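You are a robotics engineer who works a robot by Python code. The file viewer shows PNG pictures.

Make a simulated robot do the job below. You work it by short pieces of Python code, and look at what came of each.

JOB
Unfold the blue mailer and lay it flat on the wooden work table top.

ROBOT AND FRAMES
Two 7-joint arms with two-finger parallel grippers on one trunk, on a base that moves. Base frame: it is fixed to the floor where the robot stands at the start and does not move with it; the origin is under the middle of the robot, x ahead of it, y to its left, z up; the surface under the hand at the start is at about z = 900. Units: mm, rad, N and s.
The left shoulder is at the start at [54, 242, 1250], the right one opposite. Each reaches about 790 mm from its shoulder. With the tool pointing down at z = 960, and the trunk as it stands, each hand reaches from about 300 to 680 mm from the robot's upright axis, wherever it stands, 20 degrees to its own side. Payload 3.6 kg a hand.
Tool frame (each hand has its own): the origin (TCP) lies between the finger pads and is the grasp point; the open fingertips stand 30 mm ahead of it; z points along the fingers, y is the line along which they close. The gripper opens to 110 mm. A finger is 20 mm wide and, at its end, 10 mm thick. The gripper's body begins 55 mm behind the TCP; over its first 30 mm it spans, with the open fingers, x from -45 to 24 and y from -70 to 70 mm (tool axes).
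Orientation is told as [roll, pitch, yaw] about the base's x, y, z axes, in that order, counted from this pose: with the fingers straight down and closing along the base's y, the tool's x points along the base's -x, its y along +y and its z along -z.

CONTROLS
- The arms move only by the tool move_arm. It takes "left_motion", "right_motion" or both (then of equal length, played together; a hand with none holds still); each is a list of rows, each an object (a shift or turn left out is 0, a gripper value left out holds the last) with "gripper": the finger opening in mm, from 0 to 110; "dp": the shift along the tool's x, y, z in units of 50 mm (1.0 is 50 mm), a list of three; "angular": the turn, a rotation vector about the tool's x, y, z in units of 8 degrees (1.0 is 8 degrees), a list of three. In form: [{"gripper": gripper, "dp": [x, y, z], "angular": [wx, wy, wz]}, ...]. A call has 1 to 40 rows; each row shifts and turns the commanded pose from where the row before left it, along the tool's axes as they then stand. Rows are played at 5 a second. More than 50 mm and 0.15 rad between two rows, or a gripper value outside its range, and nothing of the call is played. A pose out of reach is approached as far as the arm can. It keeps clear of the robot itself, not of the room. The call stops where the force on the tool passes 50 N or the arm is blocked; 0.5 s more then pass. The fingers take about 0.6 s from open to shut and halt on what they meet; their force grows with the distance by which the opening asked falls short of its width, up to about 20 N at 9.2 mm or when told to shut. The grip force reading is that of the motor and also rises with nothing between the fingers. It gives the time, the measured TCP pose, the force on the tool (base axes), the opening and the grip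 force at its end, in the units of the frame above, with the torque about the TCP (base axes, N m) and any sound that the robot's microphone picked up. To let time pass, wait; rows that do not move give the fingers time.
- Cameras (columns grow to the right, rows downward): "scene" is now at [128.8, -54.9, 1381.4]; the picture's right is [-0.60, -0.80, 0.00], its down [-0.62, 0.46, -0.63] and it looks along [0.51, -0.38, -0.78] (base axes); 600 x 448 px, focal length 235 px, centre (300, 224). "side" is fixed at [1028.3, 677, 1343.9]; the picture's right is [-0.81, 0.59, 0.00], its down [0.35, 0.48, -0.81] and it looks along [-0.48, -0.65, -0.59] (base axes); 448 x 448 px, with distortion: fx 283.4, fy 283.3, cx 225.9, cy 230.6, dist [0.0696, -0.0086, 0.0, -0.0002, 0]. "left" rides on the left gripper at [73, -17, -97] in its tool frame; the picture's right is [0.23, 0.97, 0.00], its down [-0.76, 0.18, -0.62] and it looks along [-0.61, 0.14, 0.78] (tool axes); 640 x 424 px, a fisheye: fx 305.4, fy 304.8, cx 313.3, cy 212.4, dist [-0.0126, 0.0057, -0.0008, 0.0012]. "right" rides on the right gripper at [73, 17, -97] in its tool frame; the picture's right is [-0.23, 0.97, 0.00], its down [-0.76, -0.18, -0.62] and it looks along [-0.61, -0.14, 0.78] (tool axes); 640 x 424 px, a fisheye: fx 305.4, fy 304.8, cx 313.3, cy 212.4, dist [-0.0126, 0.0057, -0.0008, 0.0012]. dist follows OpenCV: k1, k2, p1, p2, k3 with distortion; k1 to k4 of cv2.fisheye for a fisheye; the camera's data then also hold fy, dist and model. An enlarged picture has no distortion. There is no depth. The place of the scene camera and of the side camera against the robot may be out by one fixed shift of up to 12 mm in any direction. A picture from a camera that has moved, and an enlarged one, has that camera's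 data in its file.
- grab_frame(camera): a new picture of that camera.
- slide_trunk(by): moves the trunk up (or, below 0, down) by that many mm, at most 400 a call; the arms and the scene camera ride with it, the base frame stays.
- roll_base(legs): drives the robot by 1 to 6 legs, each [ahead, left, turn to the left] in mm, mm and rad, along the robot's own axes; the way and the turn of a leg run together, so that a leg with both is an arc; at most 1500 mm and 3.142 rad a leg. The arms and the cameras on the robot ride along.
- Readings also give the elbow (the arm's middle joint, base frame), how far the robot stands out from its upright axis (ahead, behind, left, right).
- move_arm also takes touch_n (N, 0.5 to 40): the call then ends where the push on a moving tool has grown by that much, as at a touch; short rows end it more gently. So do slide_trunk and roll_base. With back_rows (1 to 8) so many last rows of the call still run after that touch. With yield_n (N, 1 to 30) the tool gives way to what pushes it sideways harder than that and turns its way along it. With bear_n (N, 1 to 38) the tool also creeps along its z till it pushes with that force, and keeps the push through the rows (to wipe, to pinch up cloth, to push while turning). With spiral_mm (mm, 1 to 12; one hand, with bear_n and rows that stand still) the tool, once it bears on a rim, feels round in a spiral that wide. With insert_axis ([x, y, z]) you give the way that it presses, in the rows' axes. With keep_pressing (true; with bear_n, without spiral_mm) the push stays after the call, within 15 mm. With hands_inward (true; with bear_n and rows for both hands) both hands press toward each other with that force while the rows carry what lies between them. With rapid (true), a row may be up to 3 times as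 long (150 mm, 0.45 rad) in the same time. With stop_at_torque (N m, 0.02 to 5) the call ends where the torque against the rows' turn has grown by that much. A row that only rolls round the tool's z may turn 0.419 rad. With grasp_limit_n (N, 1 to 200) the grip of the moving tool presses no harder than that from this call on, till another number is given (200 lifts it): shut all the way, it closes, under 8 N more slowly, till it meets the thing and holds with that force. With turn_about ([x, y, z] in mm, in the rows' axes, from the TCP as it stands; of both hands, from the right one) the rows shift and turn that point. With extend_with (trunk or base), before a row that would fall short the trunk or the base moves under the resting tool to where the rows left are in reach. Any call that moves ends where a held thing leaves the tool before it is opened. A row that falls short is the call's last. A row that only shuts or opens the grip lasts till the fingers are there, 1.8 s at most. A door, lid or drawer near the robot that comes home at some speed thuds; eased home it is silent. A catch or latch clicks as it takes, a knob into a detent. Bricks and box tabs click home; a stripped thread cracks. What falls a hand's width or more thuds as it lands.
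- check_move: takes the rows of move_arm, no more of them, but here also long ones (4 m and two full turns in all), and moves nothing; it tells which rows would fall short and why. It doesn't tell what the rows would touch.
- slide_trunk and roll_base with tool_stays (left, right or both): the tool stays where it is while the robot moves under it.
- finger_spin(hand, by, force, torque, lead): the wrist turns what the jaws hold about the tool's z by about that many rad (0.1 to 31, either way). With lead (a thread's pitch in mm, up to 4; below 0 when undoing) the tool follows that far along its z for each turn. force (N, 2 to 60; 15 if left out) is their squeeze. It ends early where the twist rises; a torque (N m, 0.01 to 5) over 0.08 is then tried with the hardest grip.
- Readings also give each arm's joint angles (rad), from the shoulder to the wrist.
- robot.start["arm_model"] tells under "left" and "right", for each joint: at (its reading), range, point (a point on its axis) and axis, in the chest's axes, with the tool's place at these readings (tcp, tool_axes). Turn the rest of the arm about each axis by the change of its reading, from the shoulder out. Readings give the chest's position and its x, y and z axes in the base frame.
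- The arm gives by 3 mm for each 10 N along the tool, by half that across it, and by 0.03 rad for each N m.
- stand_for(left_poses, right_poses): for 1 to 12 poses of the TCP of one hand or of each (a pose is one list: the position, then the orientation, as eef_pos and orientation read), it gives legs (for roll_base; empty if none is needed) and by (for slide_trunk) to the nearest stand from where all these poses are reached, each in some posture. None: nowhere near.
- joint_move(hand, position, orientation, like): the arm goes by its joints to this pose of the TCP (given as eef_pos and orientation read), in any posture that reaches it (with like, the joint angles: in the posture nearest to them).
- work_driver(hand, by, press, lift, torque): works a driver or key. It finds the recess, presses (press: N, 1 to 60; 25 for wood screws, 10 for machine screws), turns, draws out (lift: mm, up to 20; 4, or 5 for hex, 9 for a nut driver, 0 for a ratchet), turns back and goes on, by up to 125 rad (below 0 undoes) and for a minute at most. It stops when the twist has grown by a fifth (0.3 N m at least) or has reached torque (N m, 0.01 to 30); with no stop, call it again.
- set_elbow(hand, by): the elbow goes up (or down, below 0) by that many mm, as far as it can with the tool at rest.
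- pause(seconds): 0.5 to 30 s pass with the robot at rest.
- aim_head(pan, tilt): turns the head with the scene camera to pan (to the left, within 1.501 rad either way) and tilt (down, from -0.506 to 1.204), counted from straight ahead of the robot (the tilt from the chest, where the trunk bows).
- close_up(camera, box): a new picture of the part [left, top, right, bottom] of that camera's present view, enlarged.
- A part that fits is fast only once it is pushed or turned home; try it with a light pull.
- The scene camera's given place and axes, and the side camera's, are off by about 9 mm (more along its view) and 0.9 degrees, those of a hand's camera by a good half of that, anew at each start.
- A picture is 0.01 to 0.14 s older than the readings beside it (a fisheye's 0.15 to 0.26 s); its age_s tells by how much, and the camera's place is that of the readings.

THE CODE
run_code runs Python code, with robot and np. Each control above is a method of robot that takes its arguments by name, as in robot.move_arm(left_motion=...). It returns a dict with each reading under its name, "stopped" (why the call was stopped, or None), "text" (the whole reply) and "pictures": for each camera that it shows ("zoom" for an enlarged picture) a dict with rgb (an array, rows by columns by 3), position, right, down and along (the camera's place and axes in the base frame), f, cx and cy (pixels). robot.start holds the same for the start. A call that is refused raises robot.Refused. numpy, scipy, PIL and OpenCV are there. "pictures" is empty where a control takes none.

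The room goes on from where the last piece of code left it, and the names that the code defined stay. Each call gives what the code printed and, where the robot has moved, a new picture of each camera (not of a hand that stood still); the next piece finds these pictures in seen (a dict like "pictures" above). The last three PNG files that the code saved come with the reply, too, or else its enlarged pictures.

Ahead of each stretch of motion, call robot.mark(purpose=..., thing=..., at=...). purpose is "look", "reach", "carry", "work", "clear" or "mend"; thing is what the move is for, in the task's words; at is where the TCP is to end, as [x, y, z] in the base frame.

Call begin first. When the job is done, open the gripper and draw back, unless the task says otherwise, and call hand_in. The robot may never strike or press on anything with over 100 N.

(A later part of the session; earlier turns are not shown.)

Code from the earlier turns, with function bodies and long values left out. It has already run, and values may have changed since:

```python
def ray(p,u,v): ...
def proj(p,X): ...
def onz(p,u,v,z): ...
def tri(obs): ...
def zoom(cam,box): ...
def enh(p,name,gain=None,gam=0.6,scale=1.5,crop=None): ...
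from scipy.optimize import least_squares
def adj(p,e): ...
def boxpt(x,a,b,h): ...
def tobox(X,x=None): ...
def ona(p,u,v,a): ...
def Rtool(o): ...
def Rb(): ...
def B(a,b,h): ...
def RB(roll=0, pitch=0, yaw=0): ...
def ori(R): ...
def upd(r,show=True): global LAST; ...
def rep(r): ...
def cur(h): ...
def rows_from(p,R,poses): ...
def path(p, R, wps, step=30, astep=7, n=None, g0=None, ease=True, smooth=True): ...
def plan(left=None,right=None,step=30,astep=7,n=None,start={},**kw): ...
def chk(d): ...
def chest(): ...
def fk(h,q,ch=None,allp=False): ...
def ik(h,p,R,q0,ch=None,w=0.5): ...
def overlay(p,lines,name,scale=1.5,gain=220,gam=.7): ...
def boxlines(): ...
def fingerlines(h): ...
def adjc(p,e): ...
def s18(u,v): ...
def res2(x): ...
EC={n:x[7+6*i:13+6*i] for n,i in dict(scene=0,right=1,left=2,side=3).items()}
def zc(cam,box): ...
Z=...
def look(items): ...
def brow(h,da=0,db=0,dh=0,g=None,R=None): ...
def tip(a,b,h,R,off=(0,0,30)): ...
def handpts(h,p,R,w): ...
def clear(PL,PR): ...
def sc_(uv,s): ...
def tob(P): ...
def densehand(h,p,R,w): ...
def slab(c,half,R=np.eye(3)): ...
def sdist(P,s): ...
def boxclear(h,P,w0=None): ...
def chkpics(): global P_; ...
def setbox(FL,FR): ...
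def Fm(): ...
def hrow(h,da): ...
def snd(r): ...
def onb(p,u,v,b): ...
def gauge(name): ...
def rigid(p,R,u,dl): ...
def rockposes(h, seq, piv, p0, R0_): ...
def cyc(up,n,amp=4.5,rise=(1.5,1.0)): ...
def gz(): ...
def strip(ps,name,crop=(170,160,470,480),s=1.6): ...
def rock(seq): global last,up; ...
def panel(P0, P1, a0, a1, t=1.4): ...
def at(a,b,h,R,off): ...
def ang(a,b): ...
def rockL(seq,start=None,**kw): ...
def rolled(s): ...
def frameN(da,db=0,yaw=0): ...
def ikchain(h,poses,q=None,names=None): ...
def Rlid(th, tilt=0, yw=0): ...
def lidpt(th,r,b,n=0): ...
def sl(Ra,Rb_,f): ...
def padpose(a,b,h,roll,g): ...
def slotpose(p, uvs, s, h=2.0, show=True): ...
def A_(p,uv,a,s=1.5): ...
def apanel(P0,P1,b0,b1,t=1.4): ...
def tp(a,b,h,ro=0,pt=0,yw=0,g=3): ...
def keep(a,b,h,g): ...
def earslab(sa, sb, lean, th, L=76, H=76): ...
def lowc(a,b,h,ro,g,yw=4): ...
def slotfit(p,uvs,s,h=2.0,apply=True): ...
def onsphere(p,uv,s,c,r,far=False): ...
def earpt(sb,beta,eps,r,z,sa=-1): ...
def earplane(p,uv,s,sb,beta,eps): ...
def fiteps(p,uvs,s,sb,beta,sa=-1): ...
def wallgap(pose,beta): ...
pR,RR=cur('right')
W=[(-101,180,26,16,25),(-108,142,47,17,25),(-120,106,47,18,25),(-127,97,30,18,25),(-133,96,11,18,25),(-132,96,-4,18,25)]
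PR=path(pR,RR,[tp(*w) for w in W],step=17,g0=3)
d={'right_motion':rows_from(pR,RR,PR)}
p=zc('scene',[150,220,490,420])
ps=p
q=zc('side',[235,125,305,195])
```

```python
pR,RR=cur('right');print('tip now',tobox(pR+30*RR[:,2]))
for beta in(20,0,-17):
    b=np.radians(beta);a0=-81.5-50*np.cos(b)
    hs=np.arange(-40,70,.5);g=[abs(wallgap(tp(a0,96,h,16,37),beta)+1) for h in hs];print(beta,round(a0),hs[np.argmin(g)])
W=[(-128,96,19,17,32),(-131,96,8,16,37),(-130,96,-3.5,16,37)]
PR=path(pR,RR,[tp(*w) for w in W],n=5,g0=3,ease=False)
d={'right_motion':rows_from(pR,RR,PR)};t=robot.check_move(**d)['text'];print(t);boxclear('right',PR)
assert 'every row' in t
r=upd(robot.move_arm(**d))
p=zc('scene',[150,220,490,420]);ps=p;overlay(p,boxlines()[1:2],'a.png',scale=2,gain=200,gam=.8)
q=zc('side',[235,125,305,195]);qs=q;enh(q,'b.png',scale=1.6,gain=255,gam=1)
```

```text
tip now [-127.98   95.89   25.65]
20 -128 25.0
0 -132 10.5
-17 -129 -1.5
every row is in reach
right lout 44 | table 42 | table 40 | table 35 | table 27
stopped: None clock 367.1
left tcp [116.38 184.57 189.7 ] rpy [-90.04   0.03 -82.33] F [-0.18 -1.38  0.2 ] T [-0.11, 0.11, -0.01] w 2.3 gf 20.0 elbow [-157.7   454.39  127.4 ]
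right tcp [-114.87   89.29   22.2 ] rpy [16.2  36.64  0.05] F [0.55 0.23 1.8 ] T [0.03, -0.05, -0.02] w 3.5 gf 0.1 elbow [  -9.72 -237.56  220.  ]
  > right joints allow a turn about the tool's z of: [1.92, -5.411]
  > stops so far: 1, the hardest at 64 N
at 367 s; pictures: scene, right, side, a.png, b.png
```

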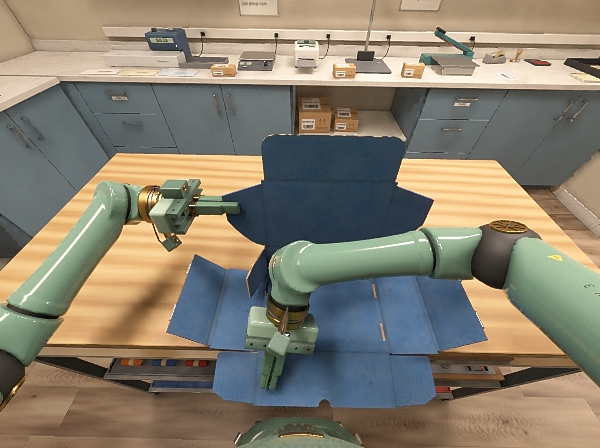

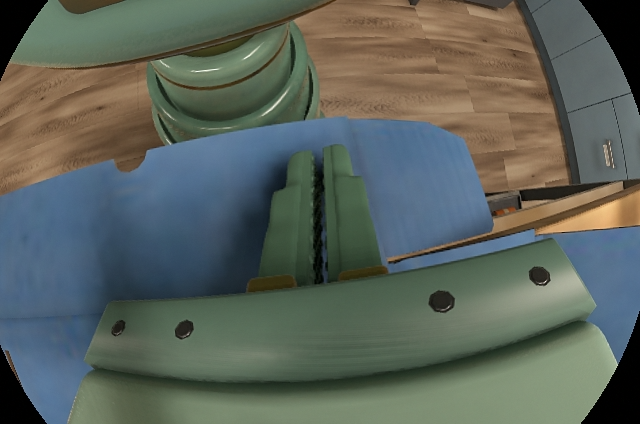

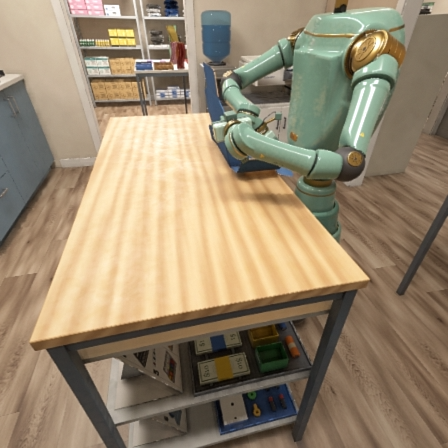

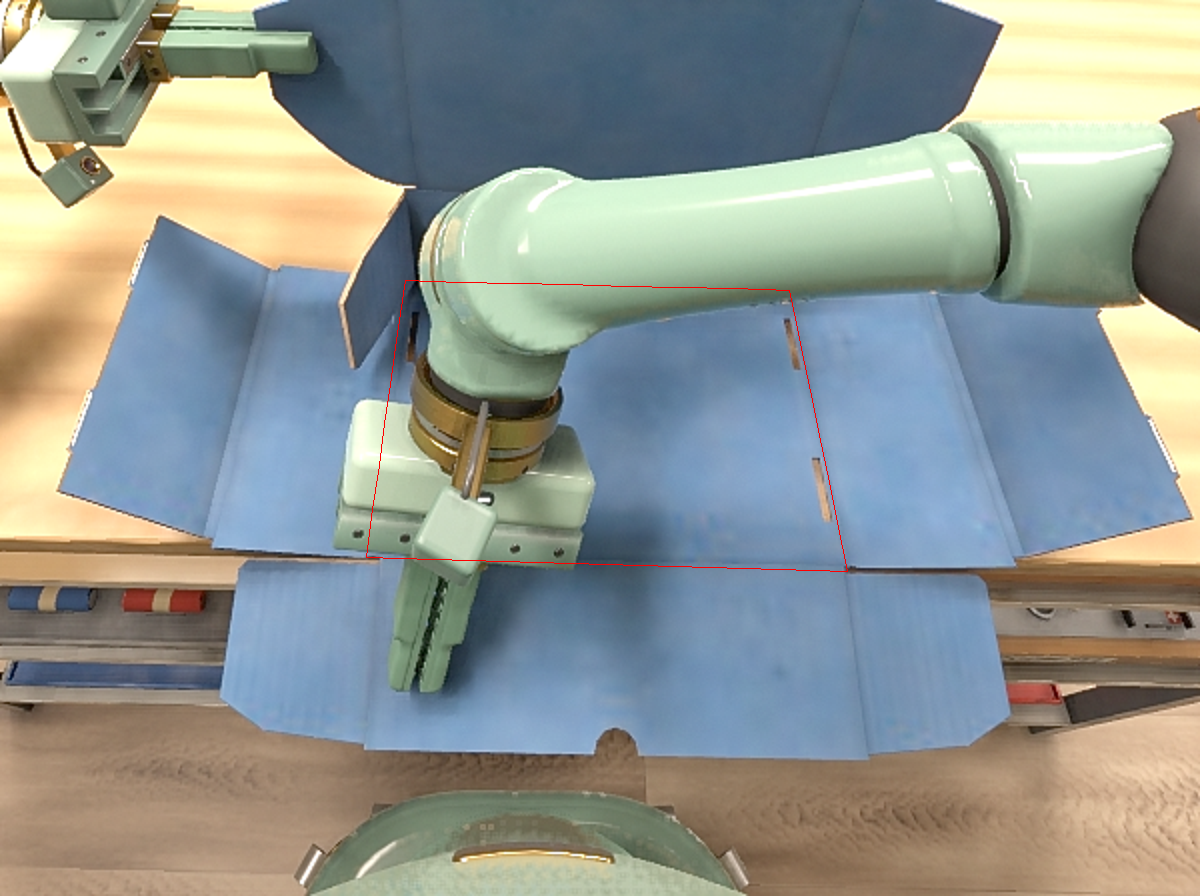

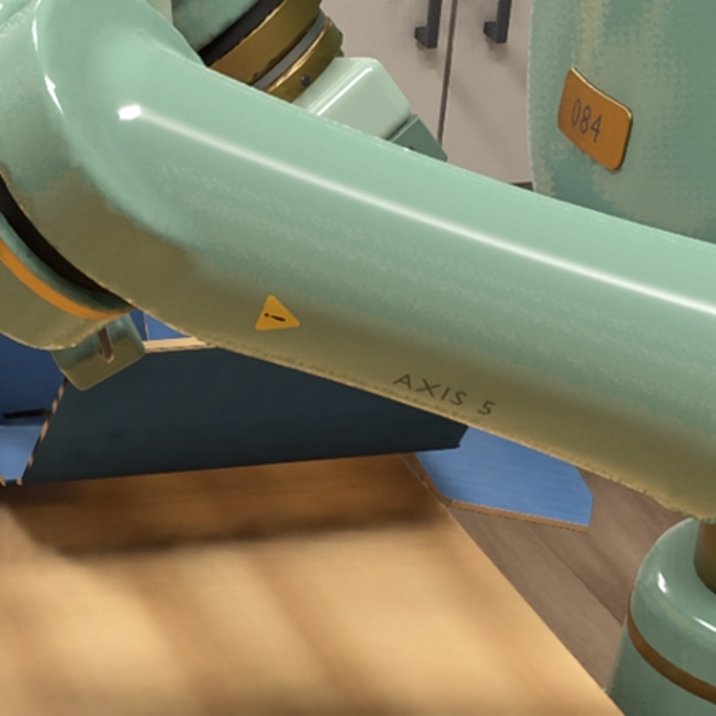

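```python
def fitbeta(p,uL,uR,s):
    f=lambda x:np.concatenate([proj(p,np.array([earpt(sb,x[0],0,0.5,79.5)]))[0]-sc_(uv,s) for sb,uv in((1,uL),(-1,uR))])
    s_=least_squares(f,[0.]);return s_.x.round(1),s_.fun.round(1)
print(fitbeta(ps,(365,747),(868,757),2))
print('back ear tip',tobox(onz(ps,*sc_((341,303),2),900+70)),tobox(onz(ps,*sc_((354,366),2),900+18)),'hinge top',tobox(onz(ps,*sc_((405,192),2),900+79)))
pR,RR=cur('right')
first=[(pR+[0,0,8],RR,3)]
W=[(-118,96,34,17,33,0),(-70,96,62,22,20,4),(-15,98,60,27,4,8),(22,106,50,30,-8,11),(42,126,46,30,-17,14),(52,155,45,30,-26,16),(68,175,45,30,-34,18),(88,183,45,30,-41,20),(106,182,45,30,-45,20)]
PR=first+path(first[-1][0],RR,[tp(*w) for w in W],step=22,g0=3)
SL={'floor':slab((0,0,-22),(83,127,24.7)),'lout':panel((126,2),(208,14),-83,83),'lin':panel((210,14),(267,76),-79,79),'back':apanel((82,2),(95,82),-198,123),'lid':apanel((95,82),(133,320),-192,125),'flap':apanel((101,112),(118,210),120,188)}
boxclear('right',PR);print(clear([(*cur('left'),None)]*len(PR),PR)[:,0].round())
d={'right_motion':rows_from(pR,RR,PR)};chk(d)
```

```text
(array([-10.9]), array([-4.5, -3.1, -0.8, -0.4]))
back ear tip [ 27.86 148.8   70.  ] [ 14.87 147.22  18.  ] hinge top [ 98.22 120.93  79.  ]
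right floor 29 | floor 32 | floor 35 | floor 36 | floor 45 | floor 52 | floor 52 | floor 52 | floor 51 | floor 45 | floor 39 | floor 36 | back 29 | lout 29 | lout 26 | lout 25 | lid 25 | lid 19
[100. 101. 105. 113. 119. 118. 116. 111. 104.  97.  91.  83.  75.  70.  63.  56.  52.  52.]
18 rows: every row is in reach
at 367 s; pictures: scene, side
```

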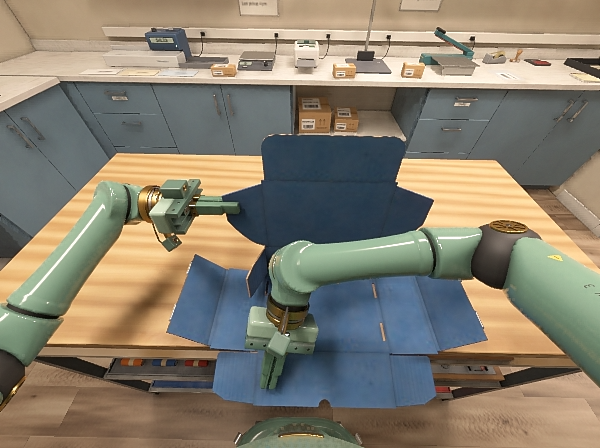

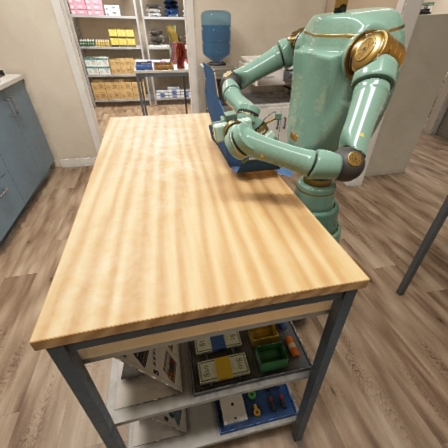

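```python
e0=onb(qs,*sc_((441,500),1.6),199);e1=onb(qs,*sc_((588,523),1.6),199);print(e0,e1,'beta',np.degrees(np.arctan2(e1[2]-e0[2],e0[0]-e1[0])))
f=lambda x:np.concatenate([proj(ps,np.array([earpt(sb,x[0],0,x[2],x[1])]))[0]-sc_(uv,2) for sb,uv in((1,(365,747)),(-1,(868,757)))]+[[(x[2]-1.5)*2]])
s_=least_squares(f,[0.,80,1]);print(s_.x,s_.fun)
p=zc('scene',[340,235,430,290]);enh(p,'a.png',scale=1.6,gain=200,gam=.8)
q=zc('side',[195,85,260,150]);enh(q,'b.png',scale=1.6,gain=255,gam=1)
```

```text
[-81.01 199.    -9.11] [-140.25  199.    -24.13] beta -14.232155376361021
[-14.93  81.71   0.94] [-4.21 -1.41 -2.11  1.26 -1.11]
at 367 s; pictures: a.png, b.png
```

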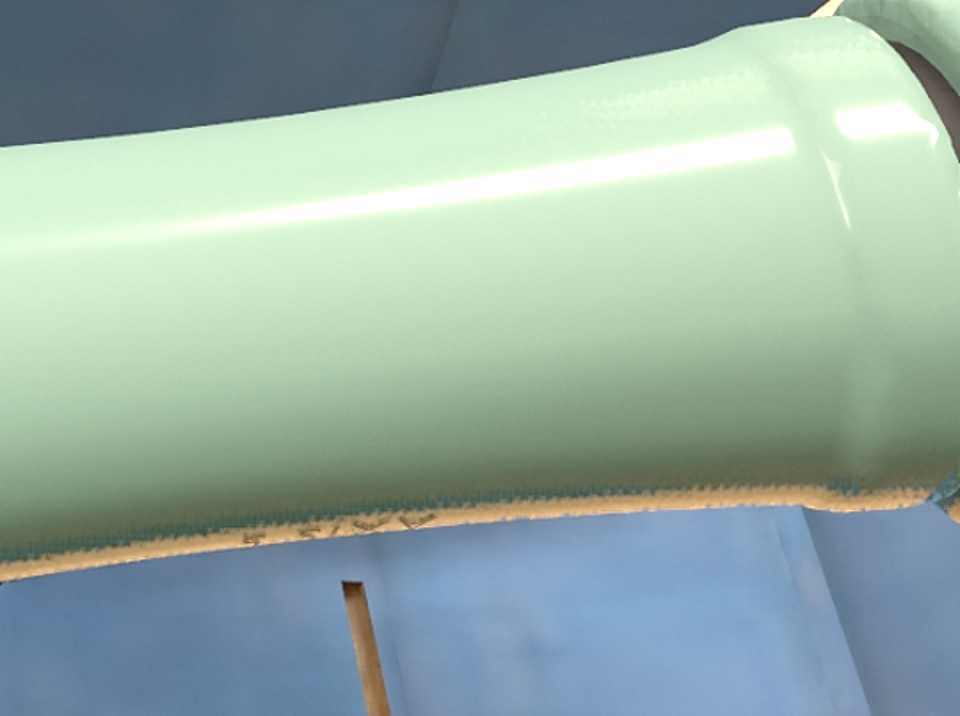

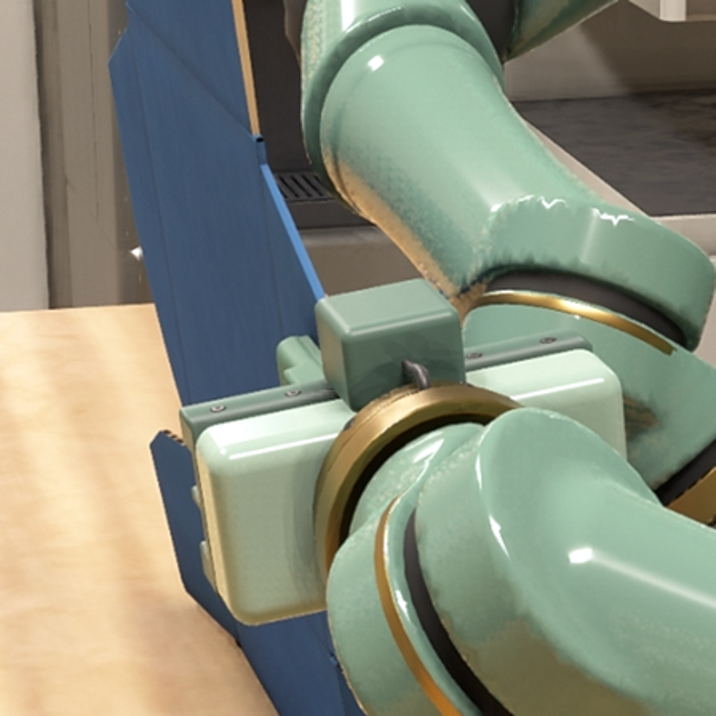

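```python
pR,RR=cur('right');pLh,RLh=cur('left')
first=[(pR+[0,0,-3.5],RR,3),(pR+[0,0,-3.5],RR,3),(pR+[0,0,7],RR,3)]
W=[(-118,96,36,17,33,0),(-70,96,62,22,20,4),(-15,98,62,27,4,8),(22,106,54,30,-8,11),(42,126,51,30,-17,14),(52,155,50,30,-26,16),(68,175,50,30,-34,18),(89,183,50,30,-41,20),(110,182,50,30,-45,20)]
PR=first+path(first[-1][0],RR,[tp(*w) for w in W],step=22,g0=3)
n=len(PR);PL=[(pLh+[0,0,7*np.clip((i-7)/4,0,1)],RLh,None) for i in range(n)]
d={'left_motion':rows_from(pLh,RLh,PL),'right_motion':rows_from(pR,RR,PR)};t=robot.check_move(**d)['text'];print(t);boxclear('right',PR);print(clear(PL,PR)[:,0].round())
assert 'every row' in t
robot.mark(purpose='work',thing='blue mailer: swing the back left ear open and past flat',at=[float(v) for v in PR[-1][0]])
r=upd(robot.move_arm(**d))
p=zc('scene',[150,220,490,420]);ps=p;overlay(p,boxlines()[1:2],'a.png',scale=2,gain=200,gam=.8)
q=zc('side',[205,120,305,195]);qs=q;enh(q,'b.png',scale=1.8,gain=255,gam=1)
```

```text
every row is in reach
right floor 22 | floor 22 | floor 29 | floor 32 | floor 36 | floor 37 | floor 45 | floor 52 | floor 52 | floor 53 | floor 54 | floor 48 | lid 41 | back 37 | back 30 | lout 33 | lout 31 | lout 29 | lid 22 | lid 16
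[ 98.  98.  99. 101. 105. 112. 119. 118. 116. 111. 105.  98.  92.  84.  75.  71.  63.  56.  53.  52.]
stopped: None clock 371.5
left tcp [114.45 184.51 195.6 ] rpy [-89.88  -0.02 -82.56] F [ 1.49 -0.45  0.1 ] T [-0.03, -0.06, 0.05] w 2.3 gf 19.8 elbow [-154.79  458.55  134.4 ]
right tcp [ 90.26 172.12  65.6 ] rpy [ 30.26 -44.84  20.43] F [-0.17 -0.62 -0.8 ] T [0.01, -0.01, -0.02] w 3.8 gf 0.1 elbow [ -10.83 -182.77  210.5 ]
  > left joints allow a turn about the tool's z of: [3.316, -4.014]
  > right joints allow a turn about the tool's z of: [1.571, -5.934]
  > stops so far: 1, the hardest at 64 N
at 372 s; pictures: scene, right, left, side, a.png, b.png
```

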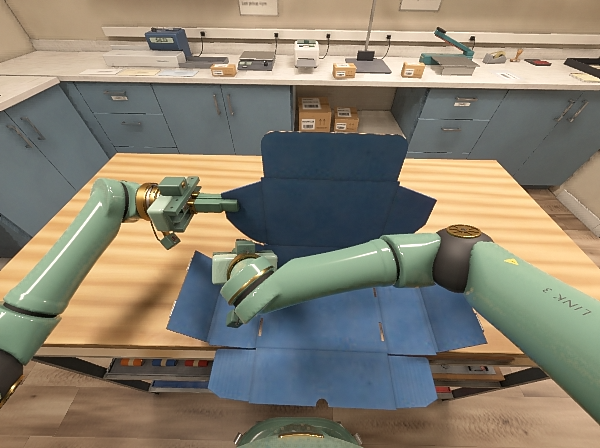

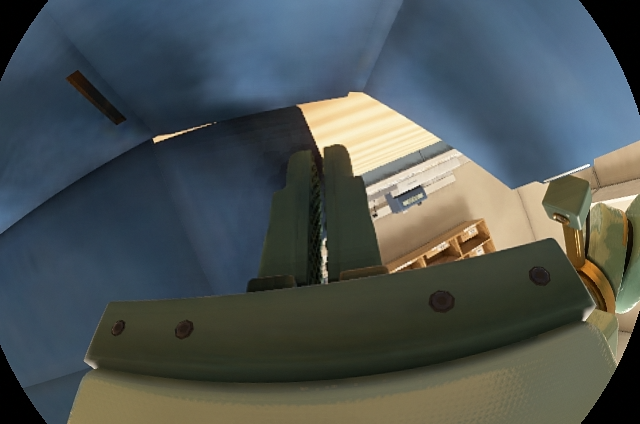

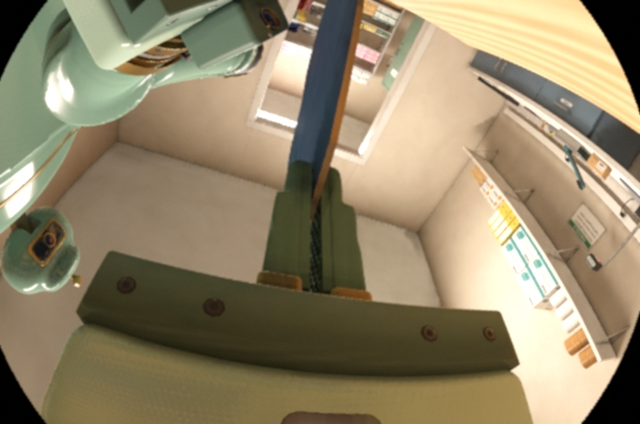

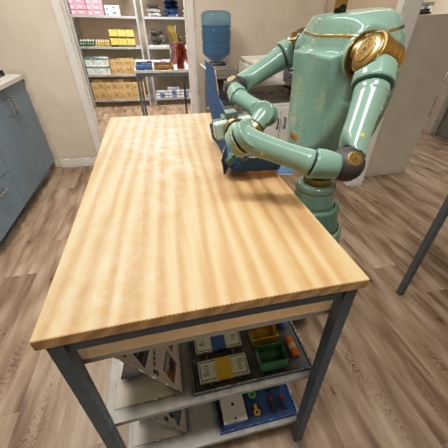

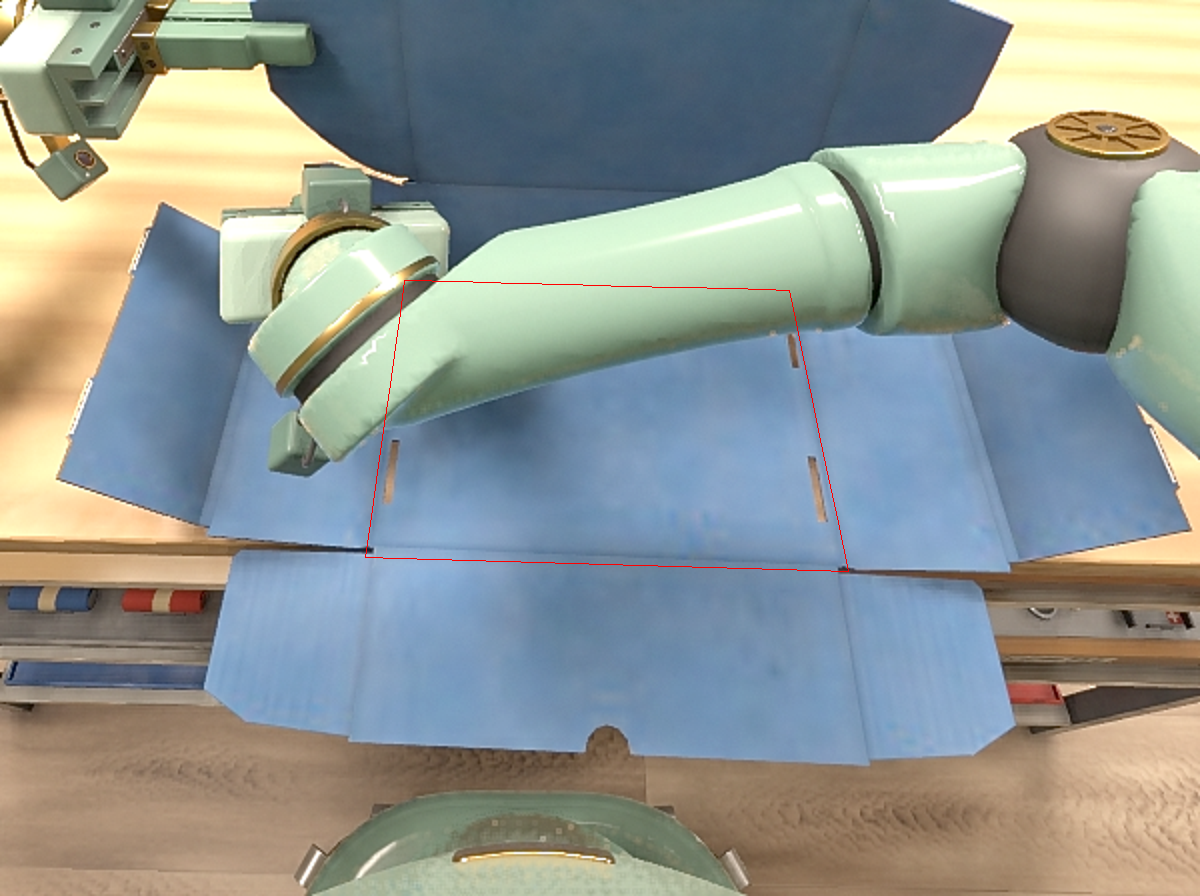

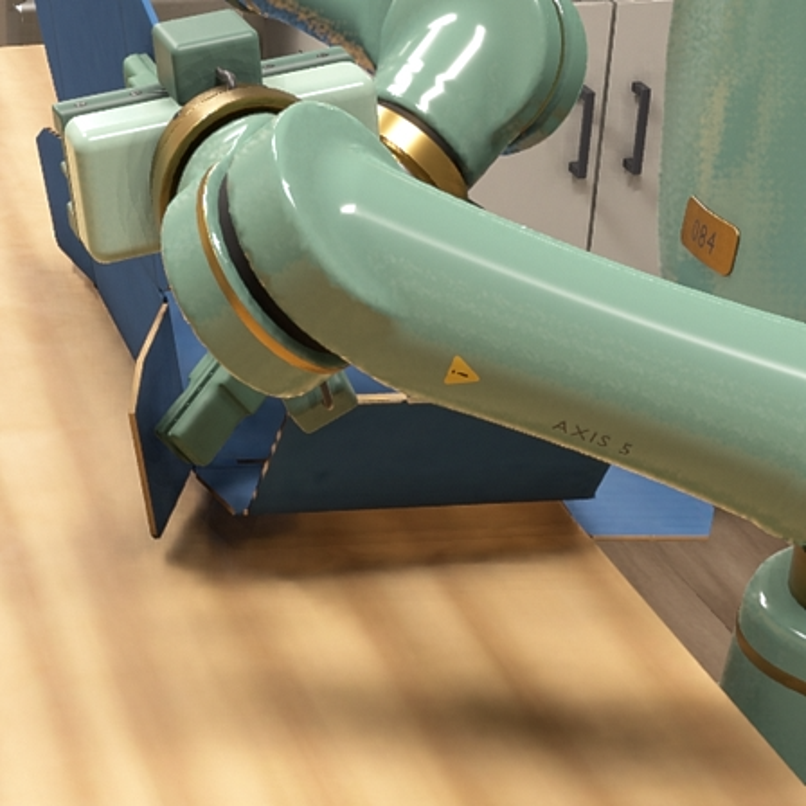

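```python
slotfit(ps,{'FL':(392,471),'FR':(817,489)},2,h=3)
gr=adjc(robot.grab_frame(camera='right')['pictures']['right'],EC['right'])
for nm,o in[('ear hinge top',[(qs,*sc_((166,303),1.8)),(ps,*sc_((405,186),2))]),('ear tip bottom',[(qs,*sc_((156,534),1.8)),(gr,298,107)]),('hinge bottom',[(qs,*sc_((193,468),1.8)),(gr,155,142)])]:
    X,e=tri(o);print(nm,tobox(X),e)
print('tip top',onb(qs,*sc_((133,414),1.8),193),'tip bottom',onb(qs,*sc_((156,534),1.8),193),'hinge top',onb(qs,*sc_((166,303),1.8),122))
e0=onb(qs,*sc_((595,535),1.8),199);e1=onb(qs,*sc_((709,535),1.8),199);print(e0,e1,'beta',np.degrees(np.arctan2(e1[2]-e0[2],e0[0]-e1[0])))
f=lambda x:np.concatenate([proj(ps,np.array([earpt(sb,x[0],0,1,81.7)]))[0]-sc_(uv,2) for sb,uv in((1,(349,739)),(-1,(868,763)))])
s_=least_squares(f,[0.]);print(s_.x,s_.fun)
```

```text
resid [[-0.0, -0.1], [0.0, 0.1]]
centre in start-box frame [-126.88  -31.2     0.  ] yaw -1.0
ear hinge top [ 96.   121.77  84.27] [1.04 1.04]
ear tip bottom [117.19 191.07   9.04] [2.47 2.47]
hinge bottom [ 85.71 123.94  10.28] [3.75 3.75]
tip top [126.36 193.    63.74] tip bottom [116.25 193.     7.53] hinge top [ 96.95 122.    85.01]
[-88.19 199.    -9.14] [-144.77  199.    -14.38] beta -5.291128652738363
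[-7.08] [ 0.01 -0.52  0.07  0.08]
at 372 s; pictures: none, as the robot has not moved
```

```python
pR,RR=cur('right');pLh,RLh=cur('left')
W=[(80,168,56,28,-36,17),(35,118,64,24,-16,10),(0,30,56,18,4,3),(-12,-35,34,15,12,0),(-12,-42,13,15,12,0)]
PR=path(pR,RR,[tp(*w) for w in W],step=28,g0=3)
n=len(PR);PL=[(pLh+[0,0,-7*np.clip((i-3)/4,0,1)],RLh,None) for i in range(n)]
d={'left_motion':rows_from(pLh,RLh,PL),'right_motion':rows_from(pR,RR,PR)};t=robot.check_move(**d)['text'];print(n,t);boxclear('right',PR);print(clear(PL,PR)[:,0].round())
assert 'every row' in t
robot.mark(purpose='reach',thing='blue mailer: its floor, to hold it while the lid goes down',at=[float(v) for v in PR[-1][0]])
r=upd(robot.move_arm(**d),show=False)
r=upd(robot.move_arm(right_motion=[Z]*3,bear_n=8,keep_pressing=True))
p=zc('scene',[150,120,490,420]);ps=p;overlay(p,boxlines()[1:2],'a.png',scale=2,gain=200,gam=.8)
q=zc('side',[195,65,305,195]);qs=q;enh(q,'b.png',scale=1.8,gain=255,gam=1)
```

```text
13 every row is in reach
right lid 22 | lid 26 | back 27 | back 27 | back 39 | lid 47 | lid 49 | lid 49 | floor 48 | floor 42 | floor 31 | floor 16 | floor 5
[ 53.  52.  54.  59.  69.  80.  90. 106. 124. 148. 169. 179. 183.]
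stopped: None clock 375.4
left tcp [108.66 186.79 188.  ] rpy [-89.82  -0.67 -82.56] F [-0.13  1.04 -0.8 ] T [0.03, 0.06, -0.02] w 2.3 gf 20.0 elbow [-163.72  453.31  130.6 ]
right tcp [ -6.79 -46.6   36.6 ] rpy [14.58 11.87  0.08] F [-0.3  -2.54  5.5 ] T [-0.1, -0.04, 0.01] w 4.2 gf 0.7 elbow [ -40.93 -370.74  244.7 ]
  > right joints allow a turn about the tool's z of: [1.222, -4.887]
  > stops so far: 1, the hardest at 64 N
at 375 s; pictures: scene, right, left, side, a.png, b.png
```

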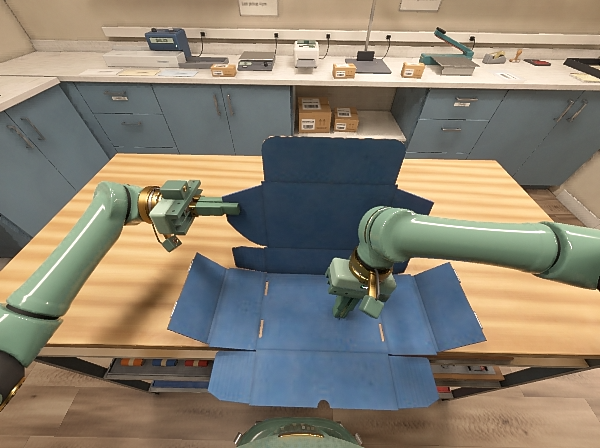

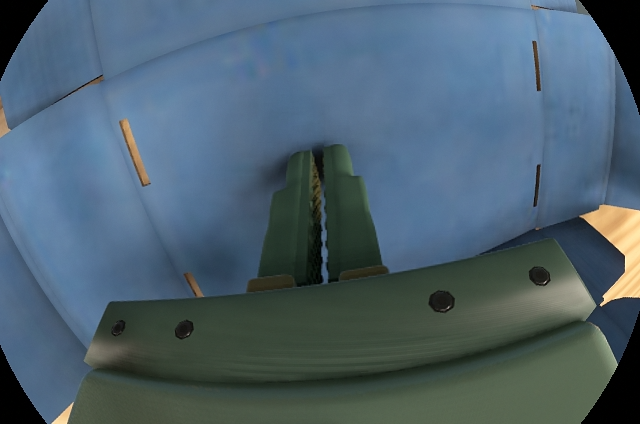

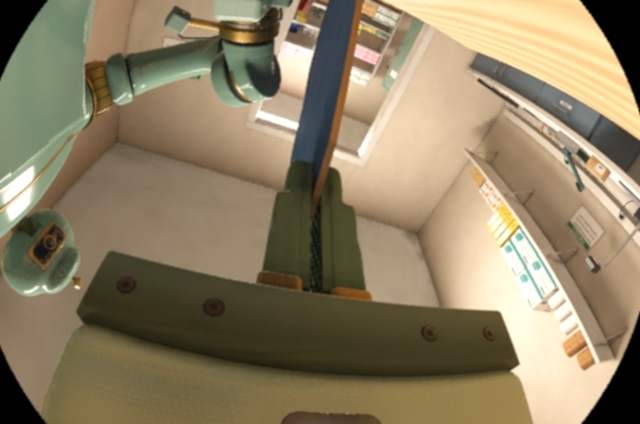

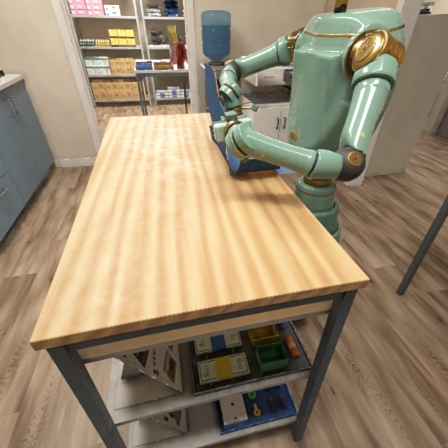

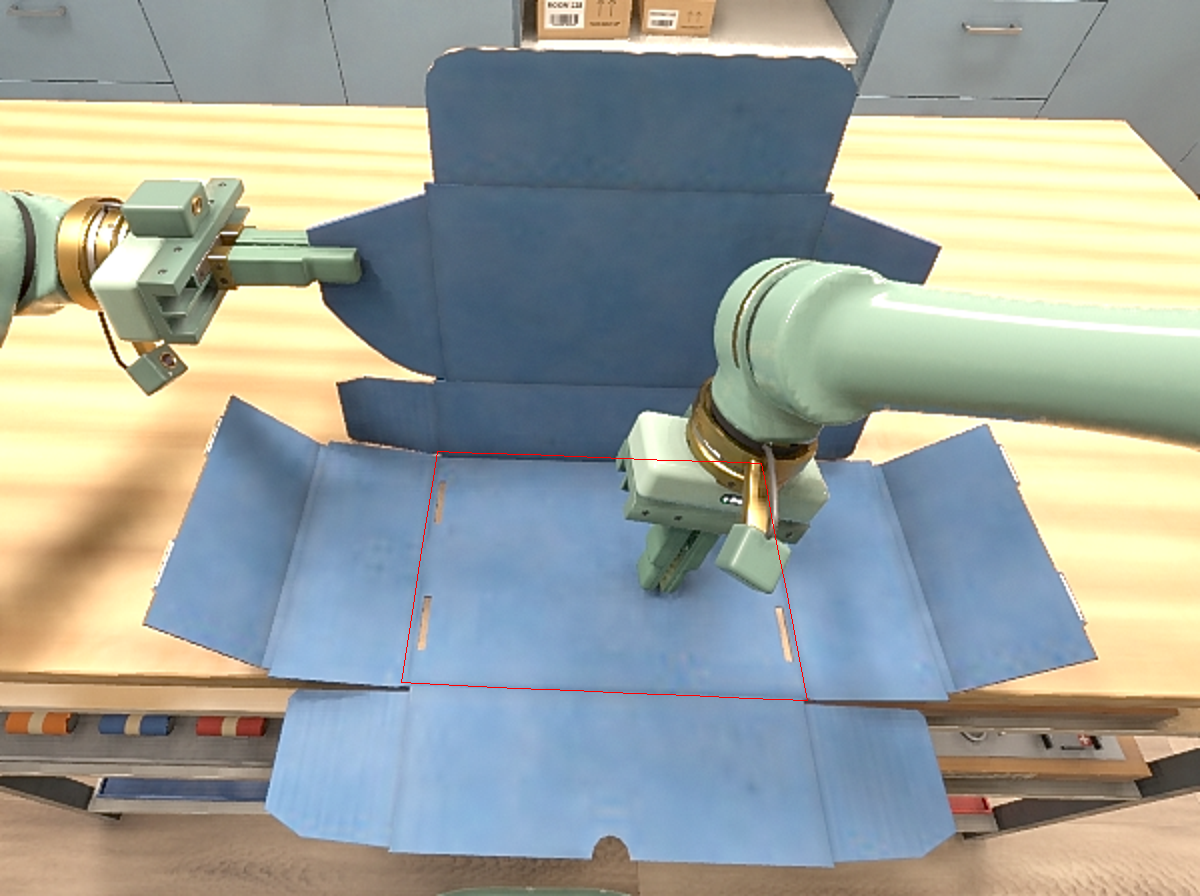

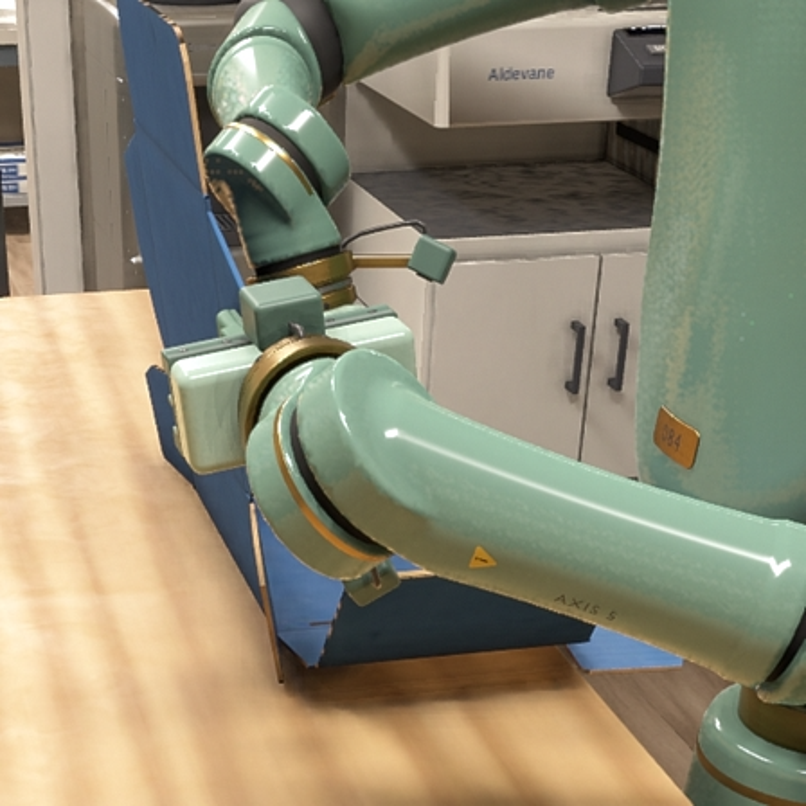

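```python
slotfit(ps,{'BL':(440,502),'FL':(425,623),'FR':(784,634)},2)
def lidpose(th,tl,g,r=183,b=155,yw=0,n=1.6):
    R=Rlid(th,tl,yw);return (lidpt(th,r,b,n)-R@np.array([0,-g/2,30.]),R,g)
pLh,RLh=cur('left');print(tobox(pLh))
first=[(pLh,RLh,14)]
A=[lidpose(76,1,22,r=186),lidpose(64,6,26,r=185),lidpose(50,13,32),lidpose(36,22,38)]
PL=first+path(pLh,RLh,A,step=22,astep=6,g0=14)
Bq=[lidpose(26,38,44,yw=3),lidpose(16,56,48,yw=6),lidpose(7,74,48,yw=8),lidpose(0.3,86,48,yw=8,n=2.6)]
PL2=path(PL[-1][0],PL[-1][1],Bq,step=22,astep=6.5,g0=38)
SL={'table':slab((200,0,-25),(277,700,25)),'lout':panel((126,2),(208,14),-83,83),'lin':panel((210,14),(267,76),-79,79)}
boxclear('left',PL+PL2)
print(robot.check_move(left_motion=rows_from(pLh,RLh,PL+PL2))['text'],len(PL),len(PL2))
d={'left_motion':rows_from(pLh,RLh,PL)};t=robot.check_move(**d)['text'];assert 'every row' in t
robot.mark(purpose='work',thing='blue mailer: lay the back wall and lid down on the table',at=[float(v) for v in PL2[-1][0]])
r=upd(robot.move_arm(**d))
p=zc('scene',[150,120,490,420]);ps=p;overlay(p,boxlines()[1:2],'a.png',scale=2,gain=200,gam=.8)
q=zc('side',[155,85,285,195]);qs=q;enh(q,'b.png',scale=1.8,gain=255,gam=1)
```

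```text
resid [[0.1, 0.3], [-0.1, -0.3], [-0.1, 0.1]]
centre in start-box frame [-129.28  -31.57    0.  ] yaw -0.4
[113.27 185.86 188.  ]
left lin 22 | lin 21 | lin 19 | lin 19 | lin 21 | lin 23 | lin 25 | lin 28 | lin 32 | lin 36 | lin 40 | lin 42 | lin 43 | lin 46 | table 48 | table 39 | table 32 | table 26 | table 20 | table 16 | table 12 | table 10 | table 7 | table 4 | table 2 | table 1
every row is in reach 12 14
stopped: None clock 378.4
left tcp [234.66 191.98 104.6 ] rpy [-72.11 -12.95 -34.24] F [-0.49  0.12 -0.3 ] T [-0.01, 0.02, 0.01] w 37.8 gf 0.4 elbow [-87.37 430.11 169.7 ]
right tcp [ -4.88 -45.78  36.3 ] rpy [14.6  11.69 -0.57] F [-0.28 -2.4   6.6 ] T [-0.1, -0.02, -0.02] w 4.2 gf 0.7 elbow [ -42.95 -369.85  244.7 ]
  > left joints allow a turn about the tool's z of: [3.142, -3.316]
  > stops so far: 1, the hardest at 64 N
at 378 s; pictures: scene, left, side, a.png, b.png
```

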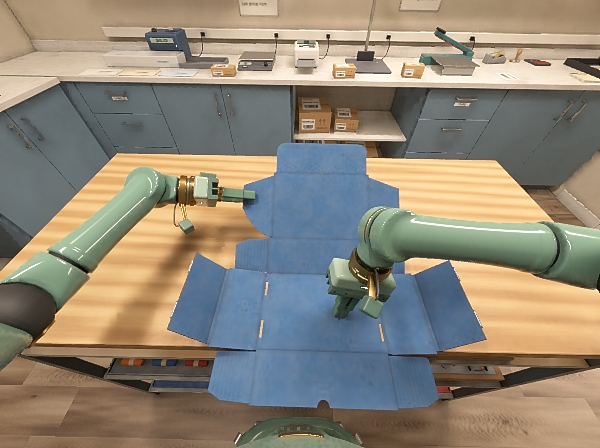

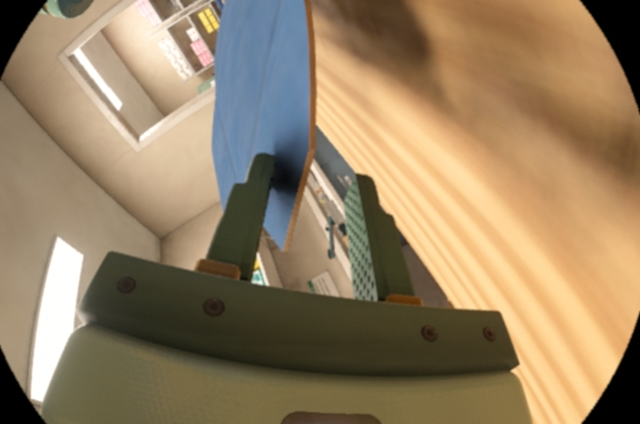

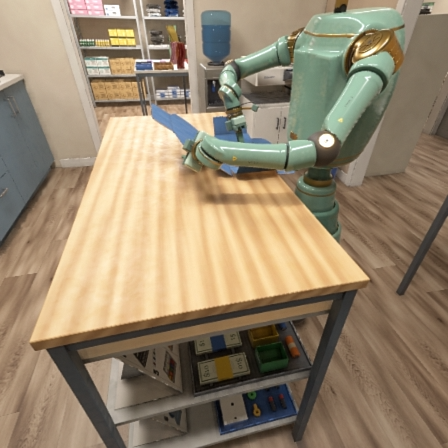

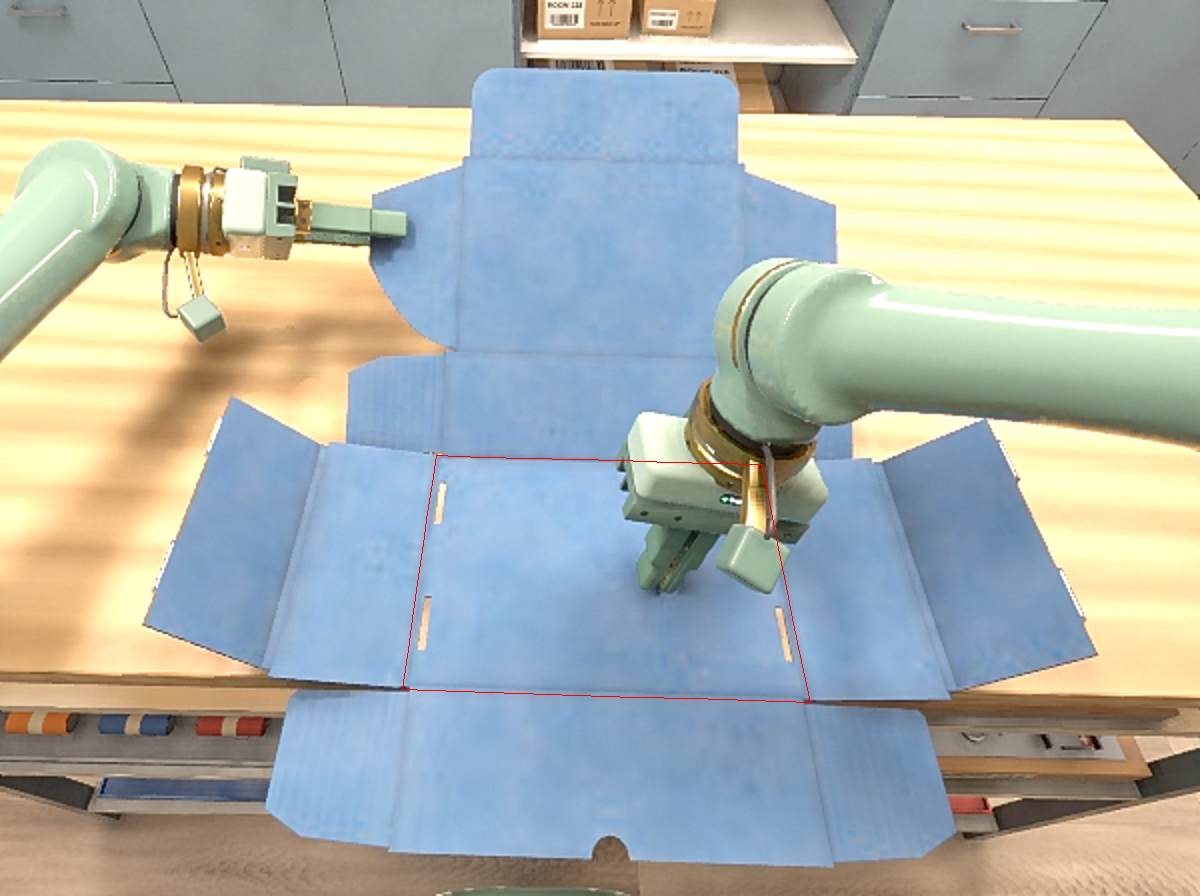

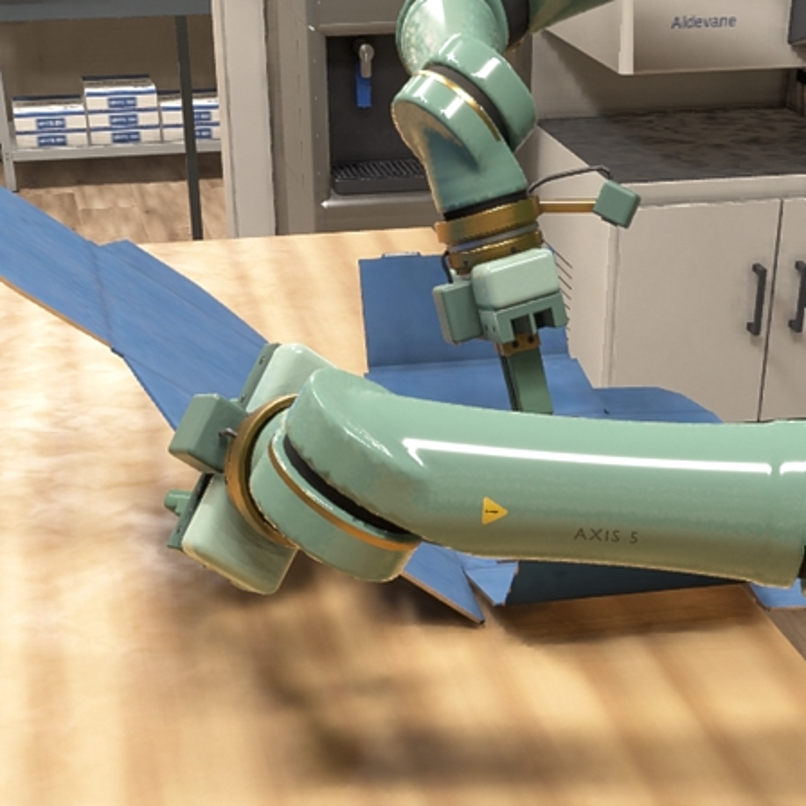

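```python
Bq=[lidpose(26,38,44,yw=3),lidpose(16,57,48,yw=5),lidpose(7.5,76,48,yw=6),lidpose(0.2,89.5,48,yw=6,n=1.8)]
PL2=path(*cur('left'),Bq,step=22,astep=6.5,g0=38)
boxclear('left',PL2)
d={'left_motion':rows_from(*cur('left'),PL2)};t=robot.check_move(**d)['text'];print(t);assert 'every row' in t
r=upd(robot.move_arm(**d))
p=zc('scene',[150,120,490,420]);ps=p;overlay(p,boxlines()[1:2],'a.png',scale=2,gain=200,gam=.8)
q=zc('side',[135,95,305,195]);qs=q;enh(q,'b.png',scale=2.2,gain=255,gam=1)
```

```text
left lin 42 | lin 45 | lin 48 | table 40 | table 34 | table 28 | table 23 | table 19 | table 16 | table 14 | table 12 | table 10 | table 7 | table 4 | table 3
every row is in reach
stopped: None clock 382.0
left tcp [263.48 175.33  35.4 ] rpy [-0.4   0.01  6.03] F [-0.72 -0.09  1.  ] T [0.0, 0.04, -0.01] w 47.8 gf 0.1 elbow [  8.69 306.01 267.8 ]
right tcp [ -4.92 -45.69  36.3 ] rpy [14.72 11.69 -0.6 ] F [-0.57 -2.74  7.1 ] T [-0.1, -0.01, 0.05] w 4.0 gf 0.0 elbow [ -44.27 -371.6   248.1 ]
  > left joints allow a turn about the tool's z of: [4.189, -1.92]
  > stops so far: 1, the hardest at 64 N
at 382 s; pictures: scene, left, side, a.png, b.png
```

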